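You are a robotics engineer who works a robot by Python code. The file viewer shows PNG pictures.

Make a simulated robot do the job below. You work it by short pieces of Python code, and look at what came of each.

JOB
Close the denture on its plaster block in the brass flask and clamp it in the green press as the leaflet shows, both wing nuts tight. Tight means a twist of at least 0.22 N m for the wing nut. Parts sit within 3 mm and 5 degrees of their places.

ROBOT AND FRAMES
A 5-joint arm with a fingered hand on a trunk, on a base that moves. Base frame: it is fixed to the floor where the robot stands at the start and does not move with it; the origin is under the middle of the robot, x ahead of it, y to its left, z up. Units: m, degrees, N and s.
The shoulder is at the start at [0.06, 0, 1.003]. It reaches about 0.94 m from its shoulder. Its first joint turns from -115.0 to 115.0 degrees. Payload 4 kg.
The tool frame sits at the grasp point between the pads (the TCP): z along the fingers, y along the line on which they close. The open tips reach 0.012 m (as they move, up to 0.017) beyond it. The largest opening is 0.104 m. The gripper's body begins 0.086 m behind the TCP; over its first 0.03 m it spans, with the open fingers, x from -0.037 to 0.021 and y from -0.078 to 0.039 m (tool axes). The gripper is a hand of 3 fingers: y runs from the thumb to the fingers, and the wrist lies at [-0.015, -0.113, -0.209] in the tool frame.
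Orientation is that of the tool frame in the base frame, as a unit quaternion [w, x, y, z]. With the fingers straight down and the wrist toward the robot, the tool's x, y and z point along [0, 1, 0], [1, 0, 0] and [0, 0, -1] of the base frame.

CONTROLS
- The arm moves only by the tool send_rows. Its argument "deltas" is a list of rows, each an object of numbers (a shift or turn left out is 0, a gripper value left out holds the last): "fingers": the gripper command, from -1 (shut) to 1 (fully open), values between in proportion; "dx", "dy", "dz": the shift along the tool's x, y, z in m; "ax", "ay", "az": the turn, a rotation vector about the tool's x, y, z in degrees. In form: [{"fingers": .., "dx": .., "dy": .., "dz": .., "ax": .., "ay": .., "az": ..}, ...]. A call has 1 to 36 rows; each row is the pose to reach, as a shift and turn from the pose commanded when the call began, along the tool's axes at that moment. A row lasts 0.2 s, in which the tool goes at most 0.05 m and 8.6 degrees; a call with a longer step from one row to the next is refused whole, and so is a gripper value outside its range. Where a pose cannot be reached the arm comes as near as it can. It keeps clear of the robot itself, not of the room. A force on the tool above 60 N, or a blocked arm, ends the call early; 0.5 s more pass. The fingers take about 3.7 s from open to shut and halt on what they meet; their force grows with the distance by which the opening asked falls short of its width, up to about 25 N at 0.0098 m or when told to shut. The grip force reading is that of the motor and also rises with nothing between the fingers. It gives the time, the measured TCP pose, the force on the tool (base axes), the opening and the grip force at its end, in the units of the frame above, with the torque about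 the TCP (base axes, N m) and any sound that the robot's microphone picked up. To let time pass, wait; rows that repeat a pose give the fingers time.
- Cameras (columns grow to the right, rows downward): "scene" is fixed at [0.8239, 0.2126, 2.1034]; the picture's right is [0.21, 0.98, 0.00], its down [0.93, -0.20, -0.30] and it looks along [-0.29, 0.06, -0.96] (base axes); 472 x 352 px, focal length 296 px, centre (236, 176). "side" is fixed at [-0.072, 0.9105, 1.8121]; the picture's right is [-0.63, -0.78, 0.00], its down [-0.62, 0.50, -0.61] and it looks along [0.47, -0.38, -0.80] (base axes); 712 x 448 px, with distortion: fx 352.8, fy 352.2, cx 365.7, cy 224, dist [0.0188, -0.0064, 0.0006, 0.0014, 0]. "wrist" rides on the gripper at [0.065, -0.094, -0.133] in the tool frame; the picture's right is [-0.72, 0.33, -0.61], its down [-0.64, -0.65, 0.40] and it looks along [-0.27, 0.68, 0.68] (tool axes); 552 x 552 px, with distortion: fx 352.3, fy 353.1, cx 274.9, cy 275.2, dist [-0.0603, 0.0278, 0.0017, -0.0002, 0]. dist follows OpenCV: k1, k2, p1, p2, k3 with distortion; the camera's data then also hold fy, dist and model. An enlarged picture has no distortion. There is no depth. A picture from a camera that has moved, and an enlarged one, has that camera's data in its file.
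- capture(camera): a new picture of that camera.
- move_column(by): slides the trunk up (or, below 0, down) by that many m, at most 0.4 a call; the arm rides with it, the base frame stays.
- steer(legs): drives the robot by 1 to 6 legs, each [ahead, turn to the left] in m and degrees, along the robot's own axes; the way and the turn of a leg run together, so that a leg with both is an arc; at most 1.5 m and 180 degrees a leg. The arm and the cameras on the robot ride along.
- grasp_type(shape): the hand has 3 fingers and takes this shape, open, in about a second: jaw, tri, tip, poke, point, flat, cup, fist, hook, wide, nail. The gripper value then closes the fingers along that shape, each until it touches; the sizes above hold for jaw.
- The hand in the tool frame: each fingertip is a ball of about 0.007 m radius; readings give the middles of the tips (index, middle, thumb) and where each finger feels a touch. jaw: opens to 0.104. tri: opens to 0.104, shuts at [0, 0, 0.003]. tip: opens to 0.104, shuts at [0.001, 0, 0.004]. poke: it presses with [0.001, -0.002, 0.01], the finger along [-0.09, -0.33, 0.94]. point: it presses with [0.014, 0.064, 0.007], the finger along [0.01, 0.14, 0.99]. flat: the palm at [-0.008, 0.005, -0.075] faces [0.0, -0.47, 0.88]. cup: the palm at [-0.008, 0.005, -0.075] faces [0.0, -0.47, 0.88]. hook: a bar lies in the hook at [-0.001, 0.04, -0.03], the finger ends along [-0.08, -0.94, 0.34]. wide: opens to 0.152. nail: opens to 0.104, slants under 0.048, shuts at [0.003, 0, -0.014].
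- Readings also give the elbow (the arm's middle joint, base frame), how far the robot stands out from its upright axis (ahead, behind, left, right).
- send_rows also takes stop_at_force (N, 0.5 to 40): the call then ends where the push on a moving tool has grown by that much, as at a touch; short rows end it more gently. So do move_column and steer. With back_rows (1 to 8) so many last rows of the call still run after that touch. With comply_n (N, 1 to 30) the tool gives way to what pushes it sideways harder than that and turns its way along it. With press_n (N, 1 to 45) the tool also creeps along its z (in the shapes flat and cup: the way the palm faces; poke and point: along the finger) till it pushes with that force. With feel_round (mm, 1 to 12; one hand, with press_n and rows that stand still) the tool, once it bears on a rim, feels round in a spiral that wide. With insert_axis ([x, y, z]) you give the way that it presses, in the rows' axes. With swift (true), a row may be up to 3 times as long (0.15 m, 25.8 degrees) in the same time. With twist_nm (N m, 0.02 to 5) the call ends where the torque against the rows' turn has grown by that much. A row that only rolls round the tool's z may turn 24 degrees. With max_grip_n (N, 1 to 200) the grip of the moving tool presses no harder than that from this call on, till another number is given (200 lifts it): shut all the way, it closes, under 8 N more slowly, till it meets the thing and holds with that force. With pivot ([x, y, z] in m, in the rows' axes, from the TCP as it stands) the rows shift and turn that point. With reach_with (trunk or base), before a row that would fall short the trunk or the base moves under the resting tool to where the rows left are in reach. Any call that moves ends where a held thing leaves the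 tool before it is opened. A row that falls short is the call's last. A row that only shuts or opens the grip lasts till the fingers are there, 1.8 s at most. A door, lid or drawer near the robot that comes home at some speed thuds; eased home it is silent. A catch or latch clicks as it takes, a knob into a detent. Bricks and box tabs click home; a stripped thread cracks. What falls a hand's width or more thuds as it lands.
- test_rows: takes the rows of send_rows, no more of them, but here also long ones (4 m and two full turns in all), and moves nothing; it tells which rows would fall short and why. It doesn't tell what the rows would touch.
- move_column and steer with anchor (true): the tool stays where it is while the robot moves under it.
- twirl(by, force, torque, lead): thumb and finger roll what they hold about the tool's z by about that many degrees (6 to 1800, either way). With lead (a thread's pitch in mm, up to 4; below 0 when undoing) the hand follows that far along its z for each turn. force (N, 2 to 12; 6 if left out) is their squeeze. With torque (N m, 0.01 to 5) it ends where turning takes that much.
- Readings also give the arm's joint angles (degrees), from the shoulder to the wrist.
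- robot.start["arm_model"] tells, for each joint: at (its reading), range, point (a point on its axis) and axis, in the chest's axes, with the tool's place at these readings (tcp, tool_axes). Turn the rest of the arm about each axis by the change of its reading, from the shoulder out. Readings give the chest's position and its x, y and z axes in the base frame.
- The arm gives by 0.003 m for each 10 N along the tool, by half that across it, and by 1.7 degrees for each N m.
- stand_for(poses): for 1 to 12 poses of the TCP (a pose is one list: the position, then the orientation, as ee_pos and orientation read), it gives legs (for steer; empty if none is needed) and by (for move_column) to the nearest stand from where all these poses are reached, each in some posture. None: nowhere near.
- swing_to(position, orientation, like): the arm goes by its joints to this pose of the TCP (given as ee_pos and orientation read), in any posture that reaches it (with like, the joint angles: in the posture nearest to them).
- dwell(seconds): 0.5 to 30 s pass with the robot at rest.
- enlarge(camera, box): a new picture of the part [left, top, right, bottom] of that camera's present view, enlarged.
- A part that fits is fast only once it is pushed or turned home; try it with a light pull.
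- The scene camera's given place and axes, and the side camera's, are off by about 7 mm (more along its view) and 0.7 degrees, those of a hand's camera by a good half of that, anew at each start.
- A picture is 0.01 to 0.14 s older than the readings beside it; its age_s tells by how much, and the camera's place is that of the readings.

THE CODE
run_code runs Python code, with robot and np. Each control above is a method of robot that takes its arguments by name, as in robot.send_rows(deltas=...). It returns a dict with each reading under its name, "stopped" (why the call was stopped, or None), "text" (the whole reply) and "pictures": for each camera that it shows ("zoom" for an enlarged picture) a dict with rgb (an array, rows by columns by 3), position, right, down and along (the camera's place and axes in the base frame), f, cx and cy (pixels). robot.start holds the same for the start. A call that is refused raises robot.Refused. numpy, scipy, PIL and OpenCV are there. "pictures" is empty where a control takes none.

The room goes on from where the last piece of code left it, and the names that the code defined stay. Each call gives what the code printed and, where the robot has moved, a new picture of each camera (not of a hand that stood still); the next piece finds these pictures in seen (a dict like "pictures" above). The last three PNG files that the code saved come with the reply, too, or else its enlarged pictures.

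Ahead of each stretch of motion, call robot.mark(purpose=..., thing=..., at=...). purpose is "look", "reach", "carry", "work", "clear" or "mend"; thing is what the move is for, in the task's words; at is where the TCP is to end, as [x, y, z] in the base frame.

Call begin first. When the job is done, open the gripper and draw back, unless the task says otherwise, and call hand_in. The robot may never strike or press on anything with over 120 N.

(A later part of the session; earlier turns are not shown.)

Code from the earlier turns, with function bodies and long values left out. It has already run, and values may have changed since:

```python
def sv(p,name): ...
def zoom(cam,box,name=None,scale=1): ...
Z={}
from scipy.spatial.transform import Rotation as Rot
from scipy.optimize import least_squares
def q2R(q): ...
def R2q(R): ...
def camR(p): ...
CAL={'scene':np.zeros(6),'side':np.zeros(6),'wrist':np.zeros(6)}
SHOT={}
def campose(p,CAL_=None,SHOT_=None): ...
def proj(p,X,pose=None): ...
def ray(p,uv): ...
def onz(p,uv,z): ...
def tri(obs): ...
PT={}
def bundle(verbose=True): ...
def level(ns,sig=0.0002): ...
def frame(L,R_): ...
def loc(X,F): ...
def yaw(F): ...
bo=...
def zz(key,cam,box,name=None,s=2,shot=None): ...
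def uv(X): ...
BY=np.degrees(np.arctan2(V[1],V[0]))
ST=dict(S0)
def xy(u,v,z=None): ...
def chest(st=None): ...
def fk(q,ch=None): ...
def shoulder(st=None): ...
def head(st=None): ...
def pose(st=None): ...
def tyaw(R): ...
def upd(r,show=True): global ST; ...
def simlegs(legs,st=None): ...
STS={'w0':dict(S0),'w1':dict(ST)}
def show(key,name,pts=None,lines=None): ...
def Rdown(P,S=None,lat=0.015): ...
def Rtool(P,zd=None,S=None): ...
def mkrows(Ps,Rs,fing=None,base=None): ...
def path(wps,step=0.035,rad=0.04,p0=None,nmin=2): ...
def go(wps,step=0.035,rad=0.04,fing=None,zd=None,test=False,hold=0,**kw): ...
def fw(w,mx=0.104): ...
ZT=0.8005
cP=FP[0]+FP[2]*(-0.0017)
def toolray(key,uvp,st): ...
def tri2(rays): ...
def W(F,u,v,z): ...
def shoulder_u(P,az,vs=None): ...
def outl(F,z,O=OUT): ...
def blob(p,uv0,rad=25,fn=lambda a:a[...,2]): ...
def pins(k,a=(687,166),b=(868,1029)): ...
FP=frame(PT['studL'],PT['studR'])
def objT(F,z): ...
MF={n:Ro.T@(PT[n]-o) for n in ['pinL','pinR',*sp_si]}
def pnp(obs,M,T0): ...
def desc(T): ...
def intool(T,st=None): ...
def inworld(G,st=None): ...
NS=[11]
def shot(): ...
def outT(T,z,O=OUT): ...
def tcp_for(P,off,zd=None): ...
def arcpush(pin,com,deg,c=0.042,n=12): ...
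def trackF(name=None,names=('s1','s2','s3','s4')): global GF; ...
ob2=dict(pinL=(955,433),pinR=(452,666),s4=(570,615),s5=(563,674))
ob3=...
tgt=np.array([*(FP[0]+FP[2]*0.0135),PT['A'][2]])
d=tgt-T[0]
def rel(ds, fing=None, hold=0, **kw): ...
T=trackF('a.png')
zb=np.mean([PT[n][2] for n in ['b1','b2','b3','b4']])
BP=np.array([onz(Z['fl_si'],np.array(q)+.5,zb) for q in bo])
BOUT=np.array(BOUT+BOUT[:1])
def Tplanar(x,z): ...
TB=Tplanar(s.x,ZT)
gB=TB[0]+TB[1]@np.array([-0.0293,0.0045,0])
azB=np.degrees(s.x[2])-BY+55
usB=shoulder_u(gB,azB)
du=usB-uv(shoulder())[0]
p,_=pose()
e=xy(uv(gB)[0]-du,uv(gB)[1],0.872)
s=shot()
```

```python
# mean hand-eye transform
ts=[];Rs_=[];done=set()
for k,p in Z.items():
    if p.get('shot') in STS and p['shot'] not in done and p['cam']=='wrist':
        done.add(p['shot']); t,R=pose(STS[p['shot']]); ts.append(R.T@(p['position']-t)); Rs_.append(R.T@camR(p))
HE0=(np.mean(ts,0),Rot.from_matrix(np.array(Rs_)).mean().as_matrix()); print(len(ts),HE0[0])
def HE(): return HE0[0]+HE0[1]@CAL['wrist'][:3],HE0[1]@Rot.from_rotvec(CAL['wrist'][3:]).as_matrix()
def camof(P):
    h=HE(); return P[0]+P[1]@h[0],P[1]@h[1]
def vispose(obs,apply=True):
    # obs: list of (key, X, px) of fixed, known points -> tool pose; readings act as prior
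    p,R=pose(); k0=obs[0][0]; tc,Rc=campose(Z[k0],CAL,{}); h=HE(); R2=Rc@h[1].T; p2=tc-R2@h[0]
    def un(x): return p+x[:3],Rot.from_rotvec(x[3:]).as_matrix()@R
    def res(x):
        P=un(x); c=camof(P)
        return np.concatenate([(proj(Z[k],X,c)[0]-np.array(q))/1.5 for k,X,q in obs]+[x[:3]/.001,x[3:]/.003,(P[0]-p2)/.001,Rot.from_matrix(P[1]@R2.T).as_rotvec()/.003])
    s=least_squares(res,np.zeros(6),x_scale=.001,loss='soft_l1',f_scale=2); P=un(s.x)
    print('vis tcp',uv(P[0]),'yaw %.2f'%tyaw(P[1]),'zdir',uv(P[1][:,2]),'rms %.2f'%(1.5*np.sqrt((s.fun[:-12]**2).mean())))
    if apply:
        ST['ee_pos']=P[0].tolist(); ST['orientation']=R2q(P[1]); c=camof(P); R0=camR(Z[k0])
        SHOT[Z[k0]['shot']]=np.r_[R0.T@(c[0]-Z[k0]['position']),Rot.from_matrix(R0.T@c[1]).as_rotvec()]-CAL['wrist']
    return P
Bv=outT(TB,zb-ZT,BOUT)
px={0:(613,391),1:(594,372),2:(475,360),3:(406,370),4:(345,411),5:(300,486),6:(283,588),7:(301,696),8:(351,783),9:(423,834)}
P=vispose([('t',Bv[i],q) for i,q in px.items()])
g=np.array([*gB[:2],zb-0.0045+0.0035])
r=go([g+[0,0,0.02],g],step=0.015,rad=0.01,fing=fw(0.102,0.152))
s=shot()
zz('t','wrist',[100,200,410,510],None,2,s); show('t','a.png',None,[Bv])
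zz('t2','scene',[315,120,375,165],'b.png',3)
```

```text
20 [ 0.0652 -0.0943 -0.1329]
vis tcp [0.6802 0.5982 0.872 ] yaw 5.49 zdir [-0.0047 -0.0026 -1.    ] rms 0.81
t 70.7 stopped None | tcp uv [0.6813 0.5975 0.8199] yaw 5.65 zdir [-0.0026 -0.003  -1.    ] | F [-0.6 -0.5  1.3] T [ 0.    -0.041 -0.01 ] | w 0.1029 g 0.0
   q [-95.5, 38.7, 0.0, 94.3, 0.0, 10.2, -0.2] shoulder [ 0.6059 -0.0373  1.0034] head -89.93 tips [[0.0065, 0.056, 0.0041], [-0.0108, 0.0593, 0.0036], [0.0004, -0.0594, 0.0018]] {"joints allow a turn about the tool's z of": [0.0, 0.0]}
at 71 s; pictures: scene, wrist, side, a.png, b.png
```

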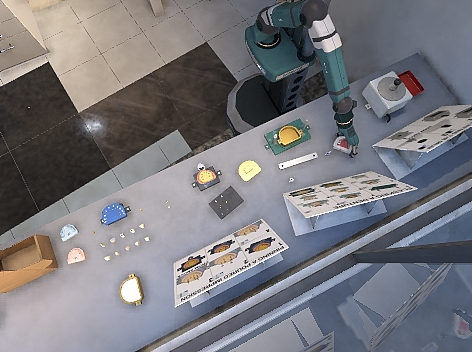

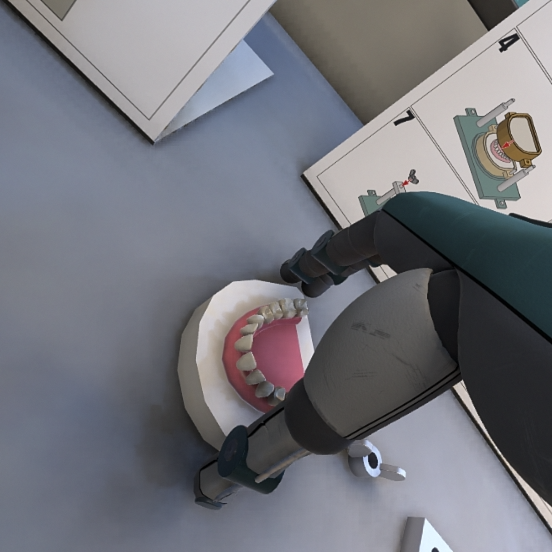

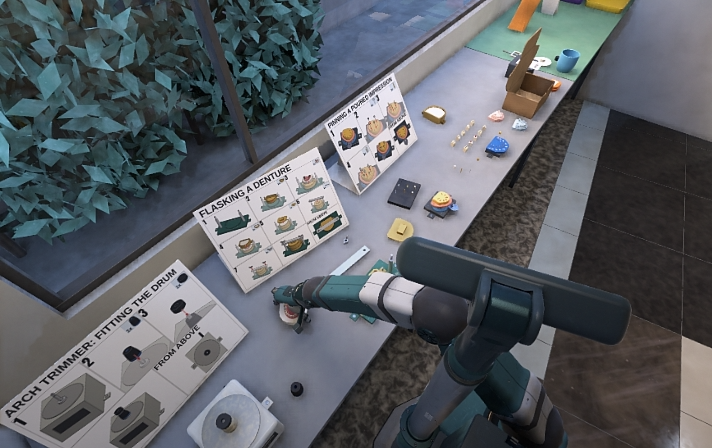

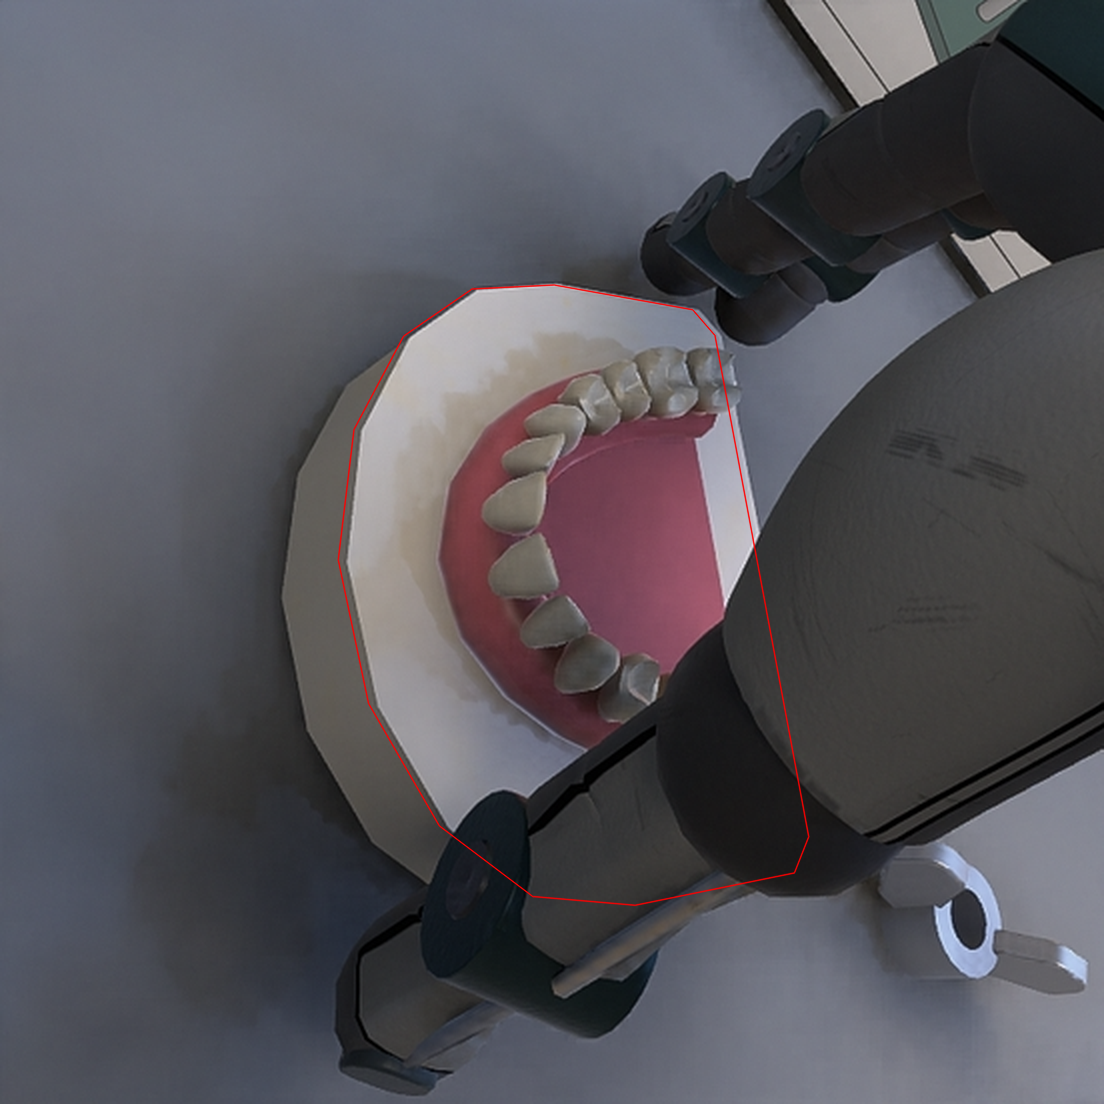

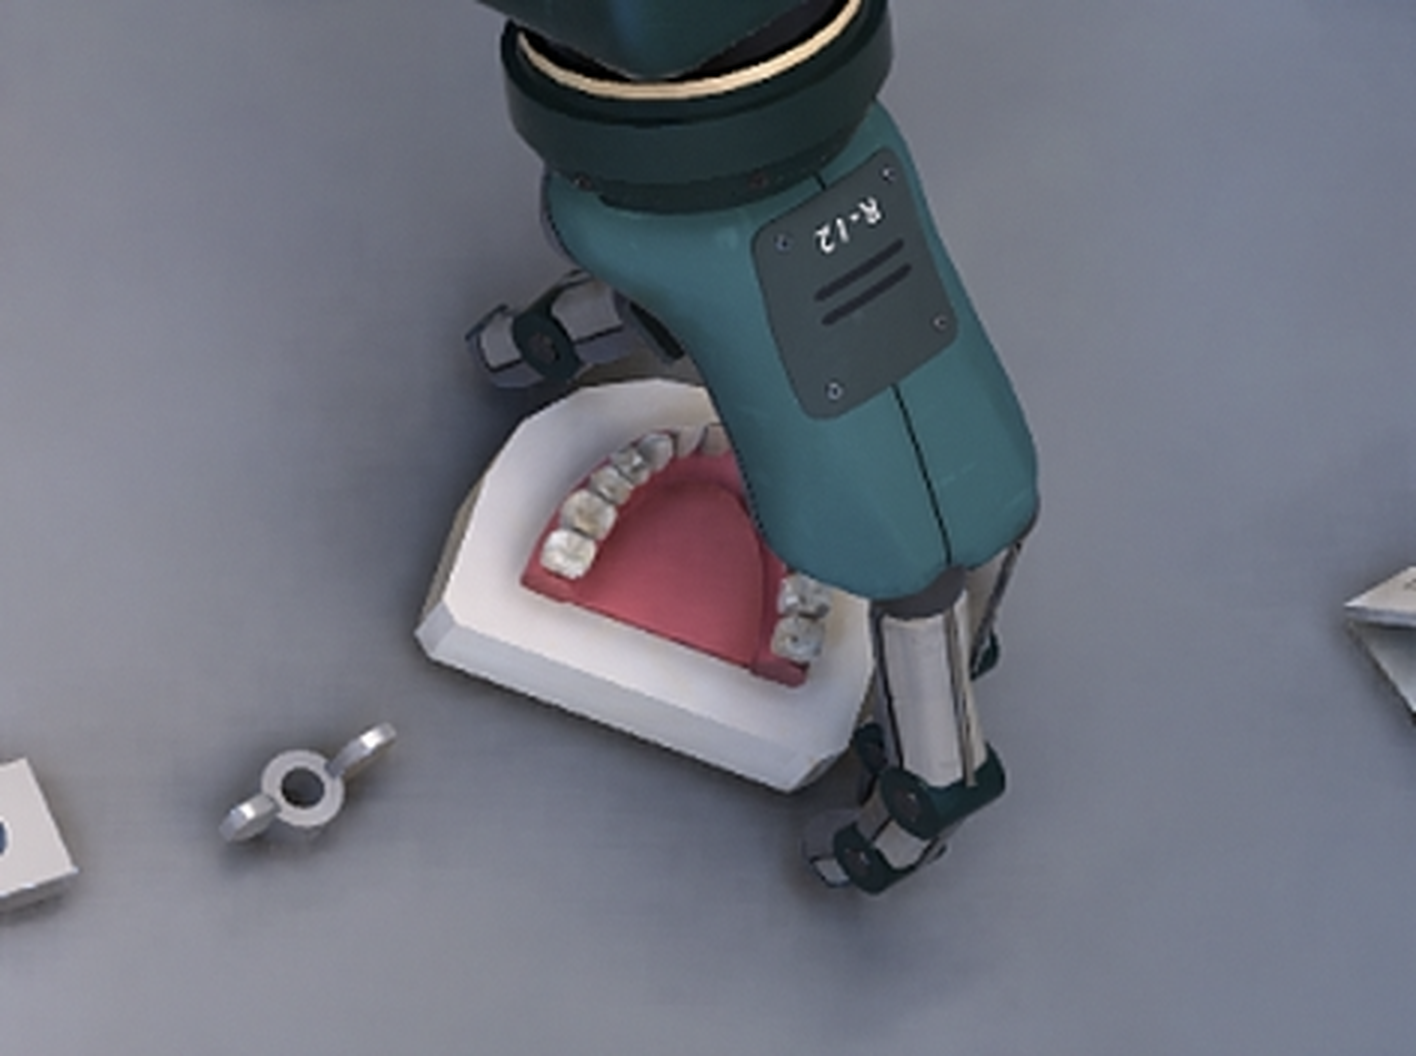

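```python
from scipy.ndimage import map_coordinates, gaussian_filter
def edgefit(views,T0,rng=(14,7,4),prior=(0.005,0.05),pts=None,planar=False):
    # views: {key: [(A,B),...]} model segments in object frame
    T=T0
    for R_ in rng:
        data=[]
        for k,segs in views.items():
            p=Z[k]; s=p['s']; im=p.setdefault('_g',gaussian_filter(p['rgb'].astype(float),(0.6,0.6,0))); cp=campose(p); XX=[];QQ=[];NN=[]
            for A,B in segs:
                a,b=proj(p,T[0]+np.array([A,B])@T[1].T,cp); L=np.linalg.norm(b-a); n=np.array([a[1]-b[1],b[0]-a[0]])/L
                for t in np.linspace(0.12,0.88,max(2,int(L/14))):
                    X=np.array(A)*(1-t)+np.array(B)*t; q=proj(p,T[0]+T[1]@X,cp)[0]; o=np.arange(-R_-1,R_+1.01,0.25)
                    c=(q+o[:,None]*n)/s-0.5
                    if c.min()<1 or c[:,0].max()>im.shape[1]-2 or c[:,1].max()>im.shape[0]-2: continue
                    v=np.stack([map_coordinates(im[...,j],[c[:,1],c[:,0]],order=1) for j in range(3)],1)
                    gm=np.linalg.norm(v[8:]-v[:-8],axis=1); i=gm.argmax()
                    if gm[i]<3 or i in(0,len(gm)-1): continue
                    XX.append(X);QQ.append(q+o[i+4]*n);NN.append(n)
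            if XX: data.append((k,cp,np.array(XX),np.array(QQ),np.array(NN)))
        def un(x): return T0[0]+x[:3],Rot.from_rotvec(x[3:]).as_matrix()@T0[1]
        sg=np.array([prior[0]]*3+[prior[1]]*3)
        if planar: sg[2:5]=1e-6
        def res(x):
            t,R=un(x)
            return np.concatenate([((proj(Z[k],t+X@R.T,cp)-Q)*N).sum(1) for k,cp,X,Q,N in data]+[2*(proj(Z[k],t+R@np.array(X))[0]-np.array(q)) for k,X,q in (pts or [])]+[x/sg])
        so=least_squares(res,np.zeros(6),x_scale=.001,loss='soft_l1',f_scale=1.0); T=un(so.x)
    print('edgefit n',len(so.fun)-6,'med %.2f'%np.median(np.abs(so.fun[:-6])),desc(T))
    return T
def segs(O,z,idx): return [(np.array([O[i][1]/1000,O[i][0]/1000,z]),np.array([O[i+1][1]/1000,O[i+1][0]/1000,z])) for i in idx]
def wshot(key,box,name=None):
    # hand-camera picture tied to the present tool pose by the mean hand-eye transform
    s=shot(); zz(key,'wrist',box,name,2,s); tie(key); return Z[key]
def tie(key):
    c=camof(pose()); R0=camR(Z[key]); SHOT[Z[key]['shot']]=np.r_[R0.T@(c[0]-Z[key]['position']),Rot.from_matrix(R0.T@c[1]).as_rotvec()]-CAL['wrist']
hb=zb-ZT
r=upd(robot.send_rows(deltas=[dict(fingers=-1)],max_grip_n=9))
wshot('t',[100,200,410,510]); SB=segs(BOUT,hb,range(0,8))+segs(BOUT,0,[4,5,6,7])
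T=edgefit({'t':SB},TB,(18,8,4)); GB=intool(T); print(GB[0]*1000); show('t','a.png',None,[outT(T,hb,BOUT)])
robot.mark(purpose='carry',thing='denture on its plaster block',at=[*cP,0.848])
r=upd(robot.send_rows(deltas=[dict(dz=-d) for d in [0.002,0.005,0.009,0.012]]))
wshot('t',[100,200,410,510]); T=edgefit({'t':SB},inworld(GB),(14,8,4)); GB=intool(T); print(GB[0]*1000); show('t','b.png',None,[outT(T,hb,BOUT)])
```

```text
t 72.3 stopped None | tcp uv [0.6812 0.5975 0.8196] yaw 5.65 zdir [-0.0013 -0.0015 -1.    ] | F [-0.1 -0.1 -0.9] T [-0.044  0.01  -0.01 ] | w 0.0856 g 9.4
   q [-95.4, 38.7, 0.0, 94.4, 0.0, 10.1, -0.2] shoulder [ 0.6059 -0.0373  1.0034] head -89.93 tips [[0.0055, 0.0541, 0.0038], [-0.0123, 0.0458, 0.0031], [0.0002, -0.0455, 0.0047]] {'mean force': [0.11, -0.14, -0.21], 'touch': [[0.0041, 0.0482, -0.0009], [-0.0068, 0.0425, 0.0048], [0.0005, -0.0403, 0.0014]], "joints allow a turn about the tool's z of": [0.0, 0.0]}
edgefit n 69 med 0.77 uv [0.6574 0.6073 0.8146] yaw -50.23 tilt(u,v) [4.   3.66]
[-24.651    7.4788   4.9865]

t 73.6 stopped None | tcp uv [0.6805 0.5964 0.8321] yaw 5.65 zdir [-0.0026 -0.003  -1.    ] | F [-0.3  1.1 -1.4] T [ 0.022 -0.046 -0.01 ] | w 0.0858 g 9.1
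   q [-95.4, 37.5, 0.0, 94.1, 0.0, 11.6, -0.2] shoulder [ 0.606  -0.0371  1.0034] head -89.93 tips [[0.007, 0.0517, 0.0043], [-0.0103, 0.0438, 0.0048], [0.0001, -0.0473, 0.0041]] {'touch': [[0.0051, 0.0473, 0.0014], [-0.0066, 0.0402, 0.0029], [-0.0005, -0.0409, 0.002]], "joints allow a turn about the tool's z of": [0.0, 0.0]}
edgefit n 68 med 0.43 uv [0.6563 0.6111 0.8192] yaw -49.44 tilt(u,v) [3.18 2.28]
[-25.5111  12.2755  12.9247]
at 74 s; pictures: scene, wrist, side, a.png, b.png
```

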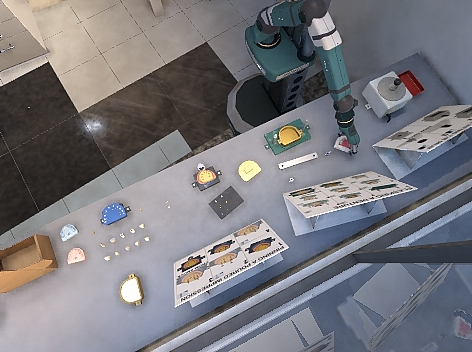

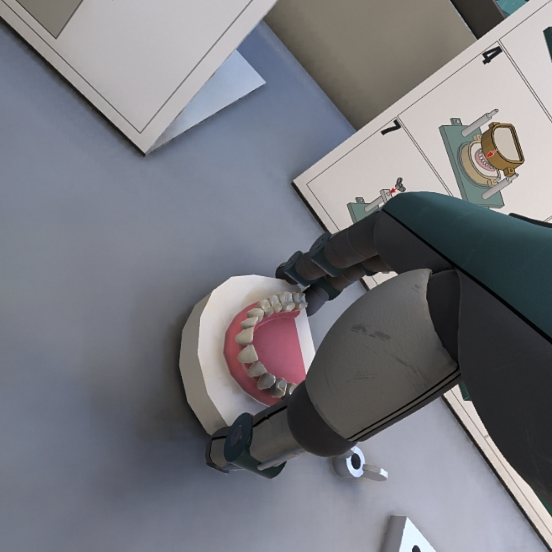

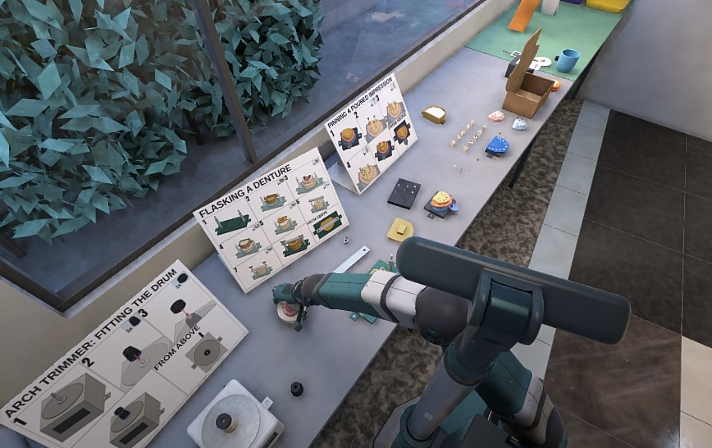

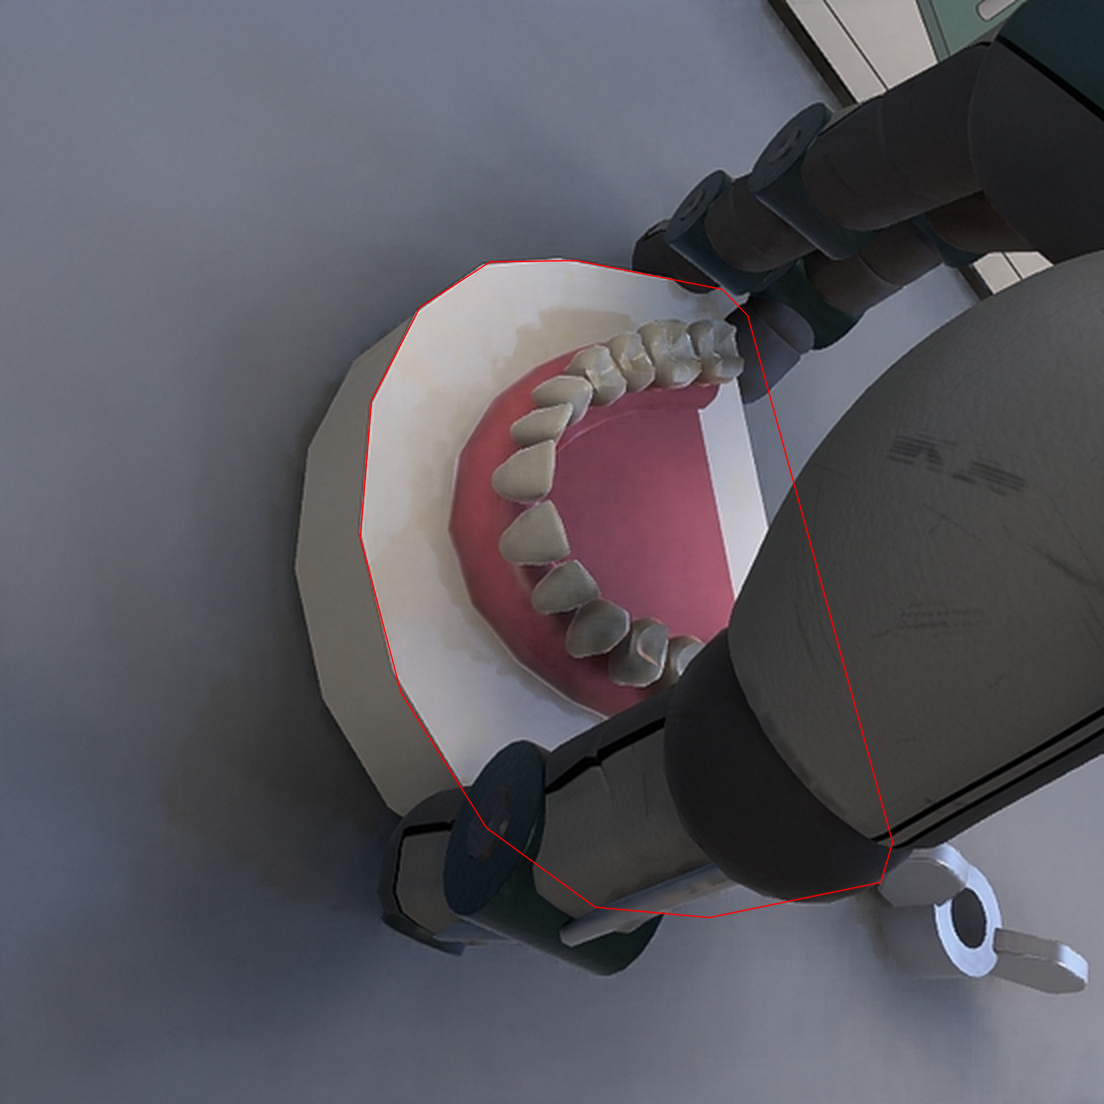

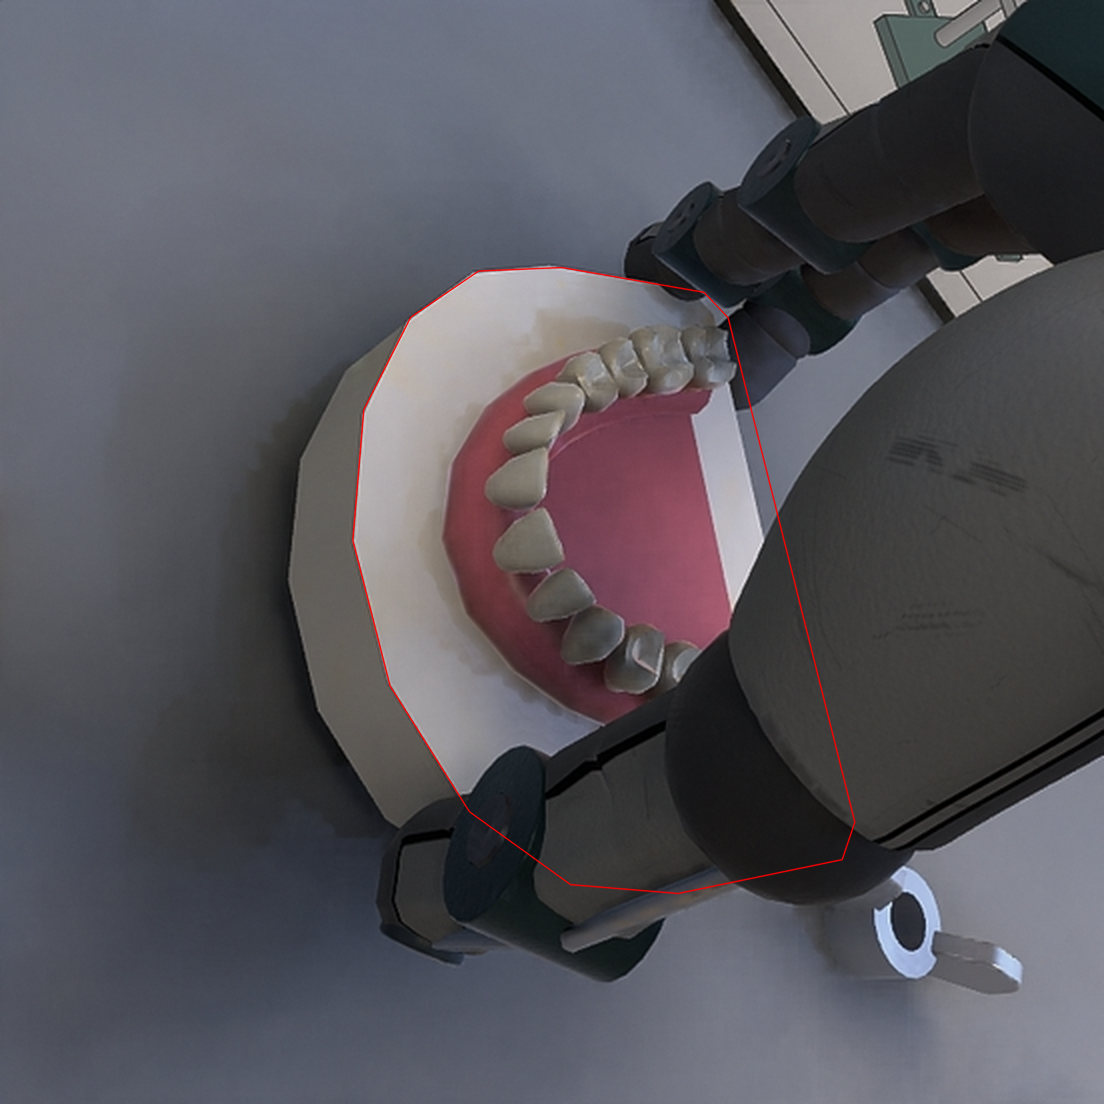

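```python
def bv(i,z): return np.array([BOUT[i][1]/1000,BOUT[i][0]/1000,z])
pts=[('t',bv(2,hb),(556,266)),('t',bv(3,hb),(476,270)),('t',bv(4,hb),(410,319)),('t',bv(5,hb),(364,413)),('t',bv(6,hb),(354,543)),('t',bv(7,hb),(386,682)),('t',bv(5,0),(300,459)),('t',bv(6,0),(288,581)),('t',bv(7,0),(317,709))]
G0=intool(TB,STS['w%d'%(NS[0]-2)])
M_={i:X for i,(k,X,q) in enumerate(pts)}; T,e=pnp({'t':{i:q for i,(k,X,q) in enumerate(pts)}},M_,inworld(G0)); print(e,desc(T))
SB=segs(BOUT,hb,range(2,8))+segs(BOUT,0,[4,5,6,7])+[(np.array([0,0.018,hb]),np.array([0,-0.005,hb]))]
zz('t2','scene',[315,120,375,165],None,3)
T=edgefit({'t':SB,'t2':segs(BOUT,hb,[8,9,10,11,12])+segs(BOUT,0,[11,12])},T,(12,6,3),pts=pts); GB=intool(T); print(GB[0]*1000)
show('t','a.png',None,[outT(T,hb,BOUT),outT(T,0,BOUT)]); show('t2','b.png',None,[outT(T,hb,BOUT)])
print((GB[0]+GB[1]@np.array([-.002,.039,hb]))*1000,(GB[0]+GB[1]@np.array([-.055,-.032,hb]))*1000)
```

```text
1.749033683939849 uv [0.6566 0.6182 0.8132] yaw -47.46 tilt(u,v) [ 1.54 -1.81]
edgefit n 136 med 0.83 uv [0.6562 0.6175 0.8139] yaw -47.92 tilt(u,v) [ 2.18 -1.46]
[-26.1858  18.7427  18.1565]


[-0.6402 48.4276 -2.219 ] [ -0.193  -40.1437  -0.0013]
at 74 s; pictures: a.png, b.png
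```

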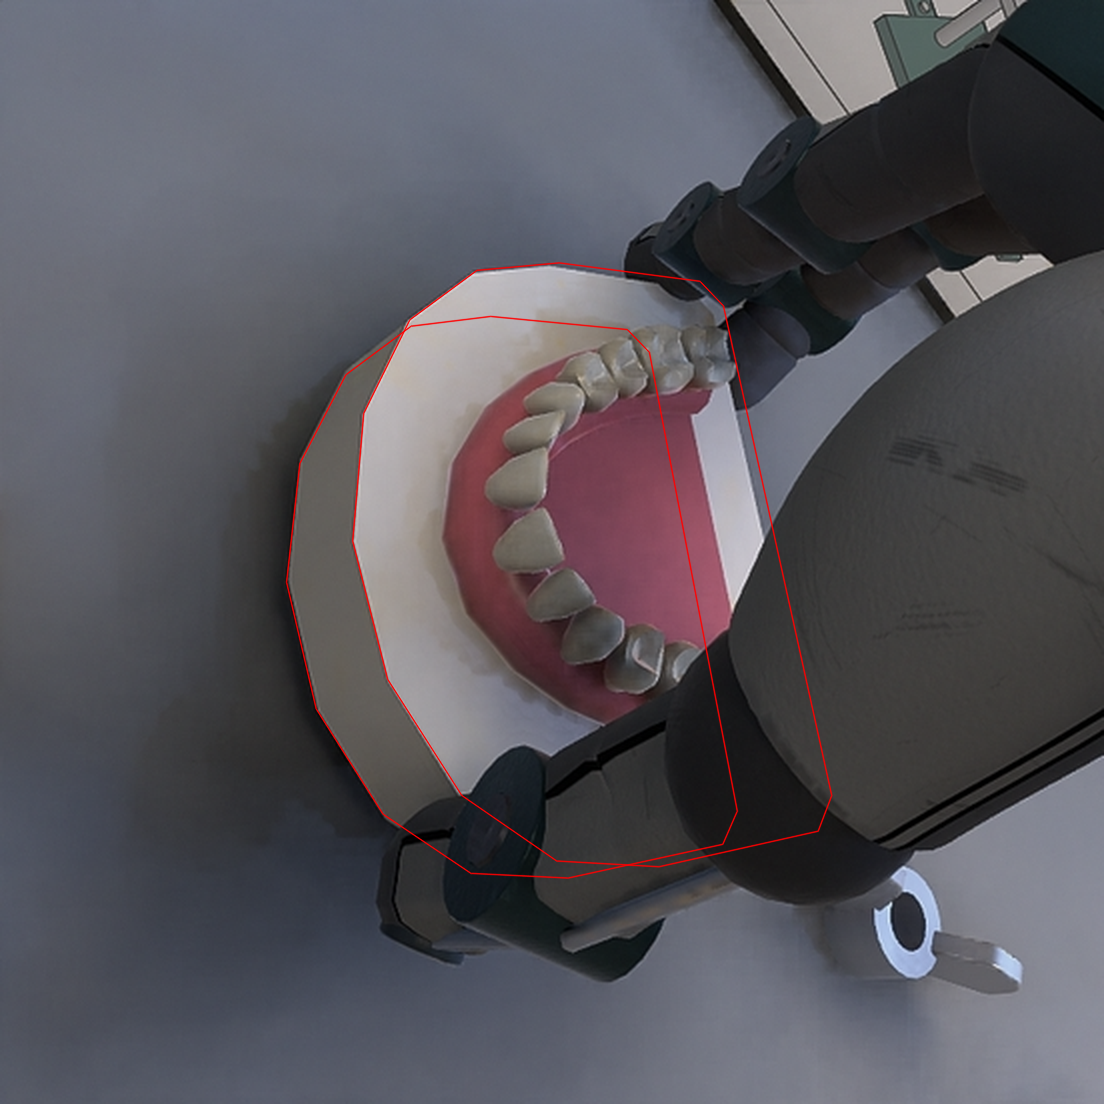

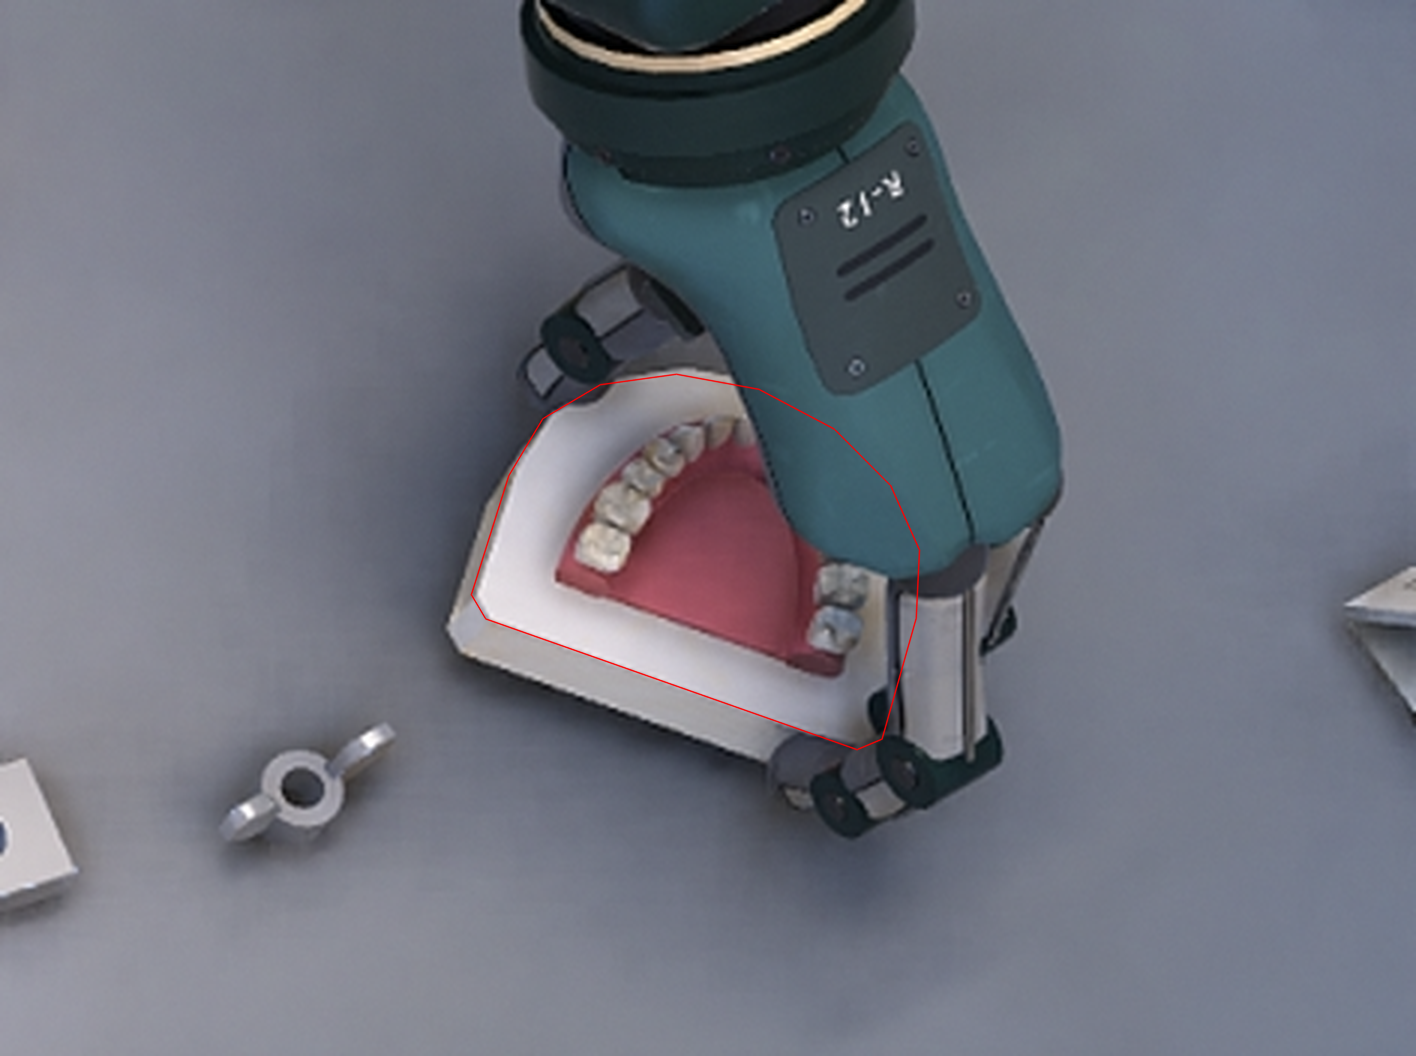

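```python
ob=[('b_w2',i,1,q) for i,q in {12:(562,390),11:(552,405),10:(429,413),9:(353,404),8:(273,367),7:(205,312),6:(158,248),5:(143,184),4:(157,132),3:(196,101),2:(258,93),0:(419,117)}.items()]
ob+=[('b_w2',i,0,q) for i,q in {11:(527,453),10:(404,463),9:(329,456),5:(129,247),6:(145,307)}.items()]
ob+=[('fl_si',12-i,1,q) for i,q in enumerate(bo)]+[('fl_si',6,0,(403,349)),('fl_si',7,0,(468,335)),('fl_si',5,0,(338,343))]
ob+=[('fl_w0',11,1,(862,805)),('fl_w0',12,1,(876,811)),('fl_w0',0,1,(982,724)),('fl_w0',12,0,(832,847)),('fl_w0',11,0,(819,842))]
def mkB(x):
    O=[(x[0],0)]+[(x[1+2*i],x[2+2*i]) for i in range(5)]+[(0,x[11])]; O=O+[(-a,b) for a,b in O[-2::-1]]; return np.array(O+O[:1])
def res(x):
    O=mkB(x); t,R=Tplanar(x[12:15],x[15])
    return np.concatenate([proj(Z[k],t+R@np.array([O[i][1]/1000,O[i][0]/1000,x[16]*top]))[0]-np.array(q)-.5 for k,i,top,q in ob])
s=least_squares(res,np.r_[37.4,BOUT[1:6].ravel(),-68.6,TB[0][:2],-0.62,ZT,0.02],loss='soft_l1'); print(s.x,np.abs(s.fun).max(),s.fun.std())
BOUT=mkB(s.x); hb=s.x[16]
pts=[('t',bv(2,hb),(552,266)),('t',bv(3,hb),(476,271)),('t',bv(4,hb),(410,320)),('t',bv(5,hb),(364,413)),('t',bv(6,hb),(354,543)),('t',bv(7,hb),(387,682)),('t',bv(5,0),(301,459)),('t',bv(6,0),(288,581)),('t',bv(7,0),(317,709))]
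SB=segs(BOUT,hb,range(2,8))+segs(BOUT,0,[4,5,6,7])+[(np.array([0,0.018,hb]),np.array([0,-0.005,hb])),(bv(2,hb),(bv(2,hb)+bv(1,hb))/2)]
T=edgefit({'t':SB,'t2':segs(BOUT,hb,[9,10,11,12])+segs(BOUT,0,[11,12])},T,(12,6,3),pts=pts); GB=intool(T); print(GB[0]*1000)
show('t','a.png',None,[outT(T,hb,BOUT),outT(T,0,BOUT)])
Z['blk_hold0']=Z['t']
```

```text
[ 37.4691  41.3608  -3.9458  41.3826 -32.1507  38.301  -46.6932  29.2449 -58.003   15.8409 -65.7141 -68.5363   0.4339   0.787   -0.6199   0.803    0.0181] 5.9847397430307865 1.3750045472035048
edgefit n 171 med 0.49 uv [0.6571 0.6157 0.8149] yaw -48.05 tilt(u,v) [0.29 0.65]
[-25.2017  16.9983  17.2288]
at 74 s; pictures: a.png
```

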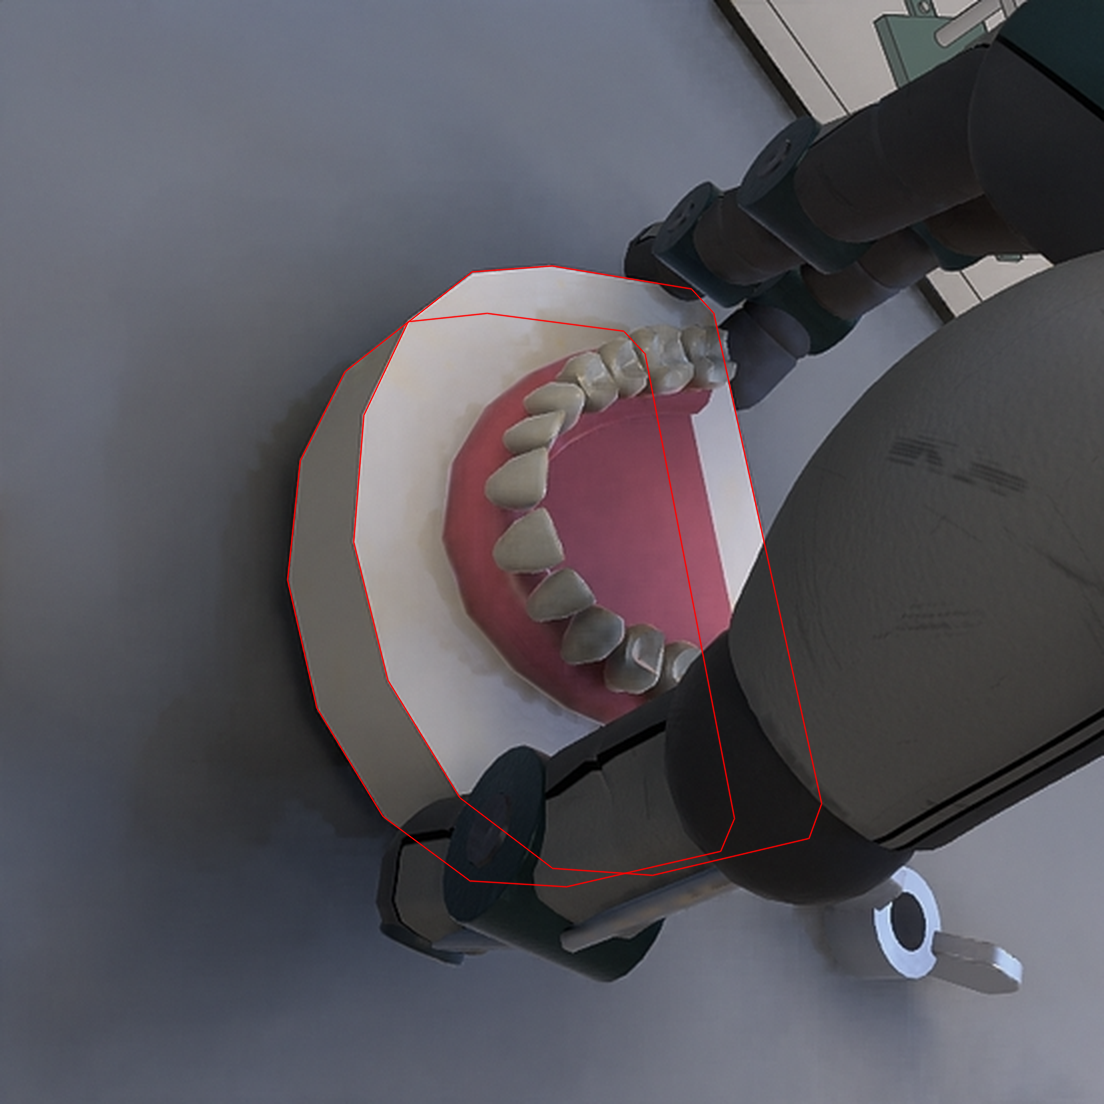

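```python
print('impression top',uv(tri([(Z['c1_sc'],(1275,415)),(Z['room_si'],(551,143))])),'blk',uv(PT['blk']))
RP=objT(FP,0)[1]; TFL=(tgt.copy(),RP)
TBt=(tgt+RP@np.array([0.0191,0,0.026]),RP)
def tool_for(Tt,G):
    R=Tt[1]@G[1].T; return Tt[0]-R@G[0],R
Pt,Rt=tool_for(TBt,GB); print(uv(Pt),tyaw(Rt),uv(Rt[:,2]))
def solve_leg(legs,i,P,az):
    def f(x):
        L=[list(l) for l in legs]; L[i][0]=x[0]; s=simlegs(L)[1]; return [tyaw(Rdown(P,xy(s[0],s[1],1)))-az]
    x=least_squares(f,[legs[i][0]]).x; L=[list(l) for l in legs]; L[i][0]=float(x[0]); return L
legs=solve_leg([[0.53,0],[0.1745,40]],0,Pt,tyaw(Rt)); print(legs,simlegs(legs))
p,_=pose()
r=go([p+[0,0,0.04],xy(0.60,0.57,0.888)],step=0.018,rad=0.03)
wshot('t',[100,200,410,510]); T=edgefit({'t':SB},inworld(GB),(8,4,3)); print(intool(T)[0]*1000)
```

```text
impression top [0.0394 0.4578 0.8496] blk [-0.0039  0.5671  0.8139]
[0.4704 0.4431 0.8559] 53.607127651599306 [ 0.0079  0.0037 -1.    ]
[[0.5331165442818857, 0], [0.1745, 40]] (array([-0.0277,  0.0221]), array([-0.0737,  0.0607]), np.float64(-49.93256393736677))
t 75.8 stopped None | tcp uv [0.6016 0.5707 0.8889] yaw -2.22 zdir [ 0.0036  0.0048 -1.    ] | F [-0.6  0.  -2.4] T [ 0.015  0.024 -0.01 ] | w 0.0863 g 8.9
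   q [-88.1, 27.7, 0.0, 100.3, 0.0, 14.9, 0.4] shoulder [ 0.606  -0.0372  1.0034] head -89.93 tips [[0.0066, 0.0535, 0.0046], [-0.0103, 0.0438, 0.0048], [0.0007, -0.0454, 0.004]] {'touch': [[0.0036, 0.0466, 0.0004], [-0.0064, 0.0411, 0.0041], [-0.0012, -0.0412, 0.0019]], "joints allow a turn about the tool's z of": [0.0, 0.0]}
edgefit n 92 med 0.41 uv [0.5762 0.5874 0.8712] yaw -56.42 tilt(u,v) [-1.38 -0.11]
[-24.8037  17.6314  17.7331]
at 76 s; pictures: scene, wrist, side, 136_zoom.png
```

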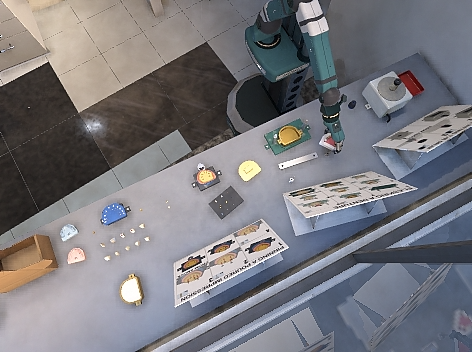

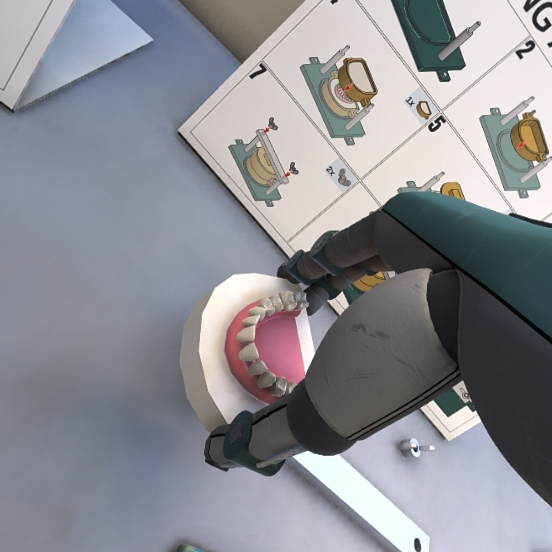

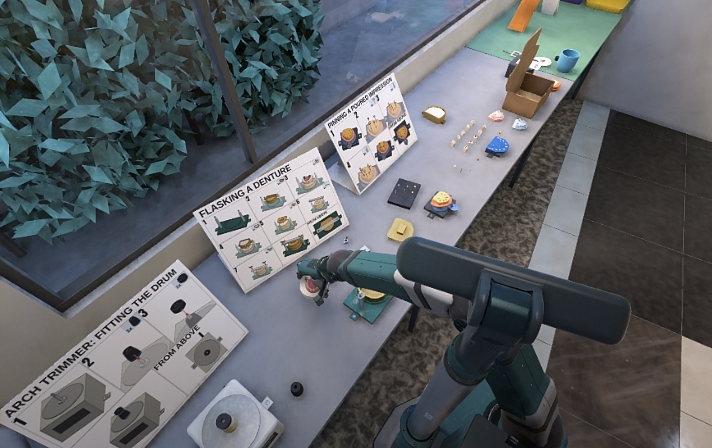

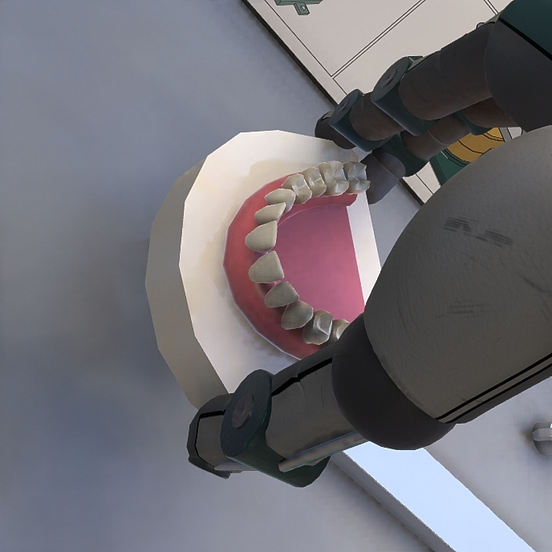

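```python
GB=intool(T); Pt,Rt=tool_for(TBt,GB)
legs=solve_leg(legs,0,Pt,53.9)
r=upd(robot.steer(legs=legs))
wshot('t',[100,200,410,510]); T=edgefit({'t':SB},inworld(GB),(10,4,3)); GB=intool(T); print(GB[0]*1000); show('t','a.png',None,[outT(T,hb,BOUT),outT(T,0,BOUT)])
Pt,Rt=tool_for(TBt,GB); print(uv(Pt),tyaw(Rt),uv(Rt[:,2]),tyaw(Rdown(Pt)),tyaw(Rtool(Pt,Rt[:,2])))
```

```text
t 80.8 stopped None | tcp uv [0.3043 0.5288 0.8883] yaw 37.79 zdir [ 0.0028 -0.0006 -1.    ] | F [ 0.3  0.2 -1.8] T [-0.002  0.01  -0.03 ] | w 0.0806 g 9.0
   q [-88.1, 27.7, 0.0, 100.2, 0.0, 14.9, 0.3] shoulder [-0.0813  0.0606  1.0023] head -50.03 tips [[0.0059, 0.053, 0.0039], [-0.0103, 0.0438, 0.0048], [0.0011, -0.0457, 0.0029]] {'touch': [[0.0035, 0.0477, -0.0011], [-0.0069, 0.0411, 0.0024], [-0.0001, -0.0395, 0.0029]]}
edgefit n 93 med 0.37 uv [0.2962 0.558  0.871 ] yaw -16.52 tilt(u,v) [-1.74  1.84]
[-24.3578  18.0766  17.2764]

[0.4691 0.4426 0.8549] 54.256818255204585 [-0.0175  0.038  -0.9991] 53.958033941589214 57.29254753539103
at 81 s; pictures: scene, wrist, side, a.png
```

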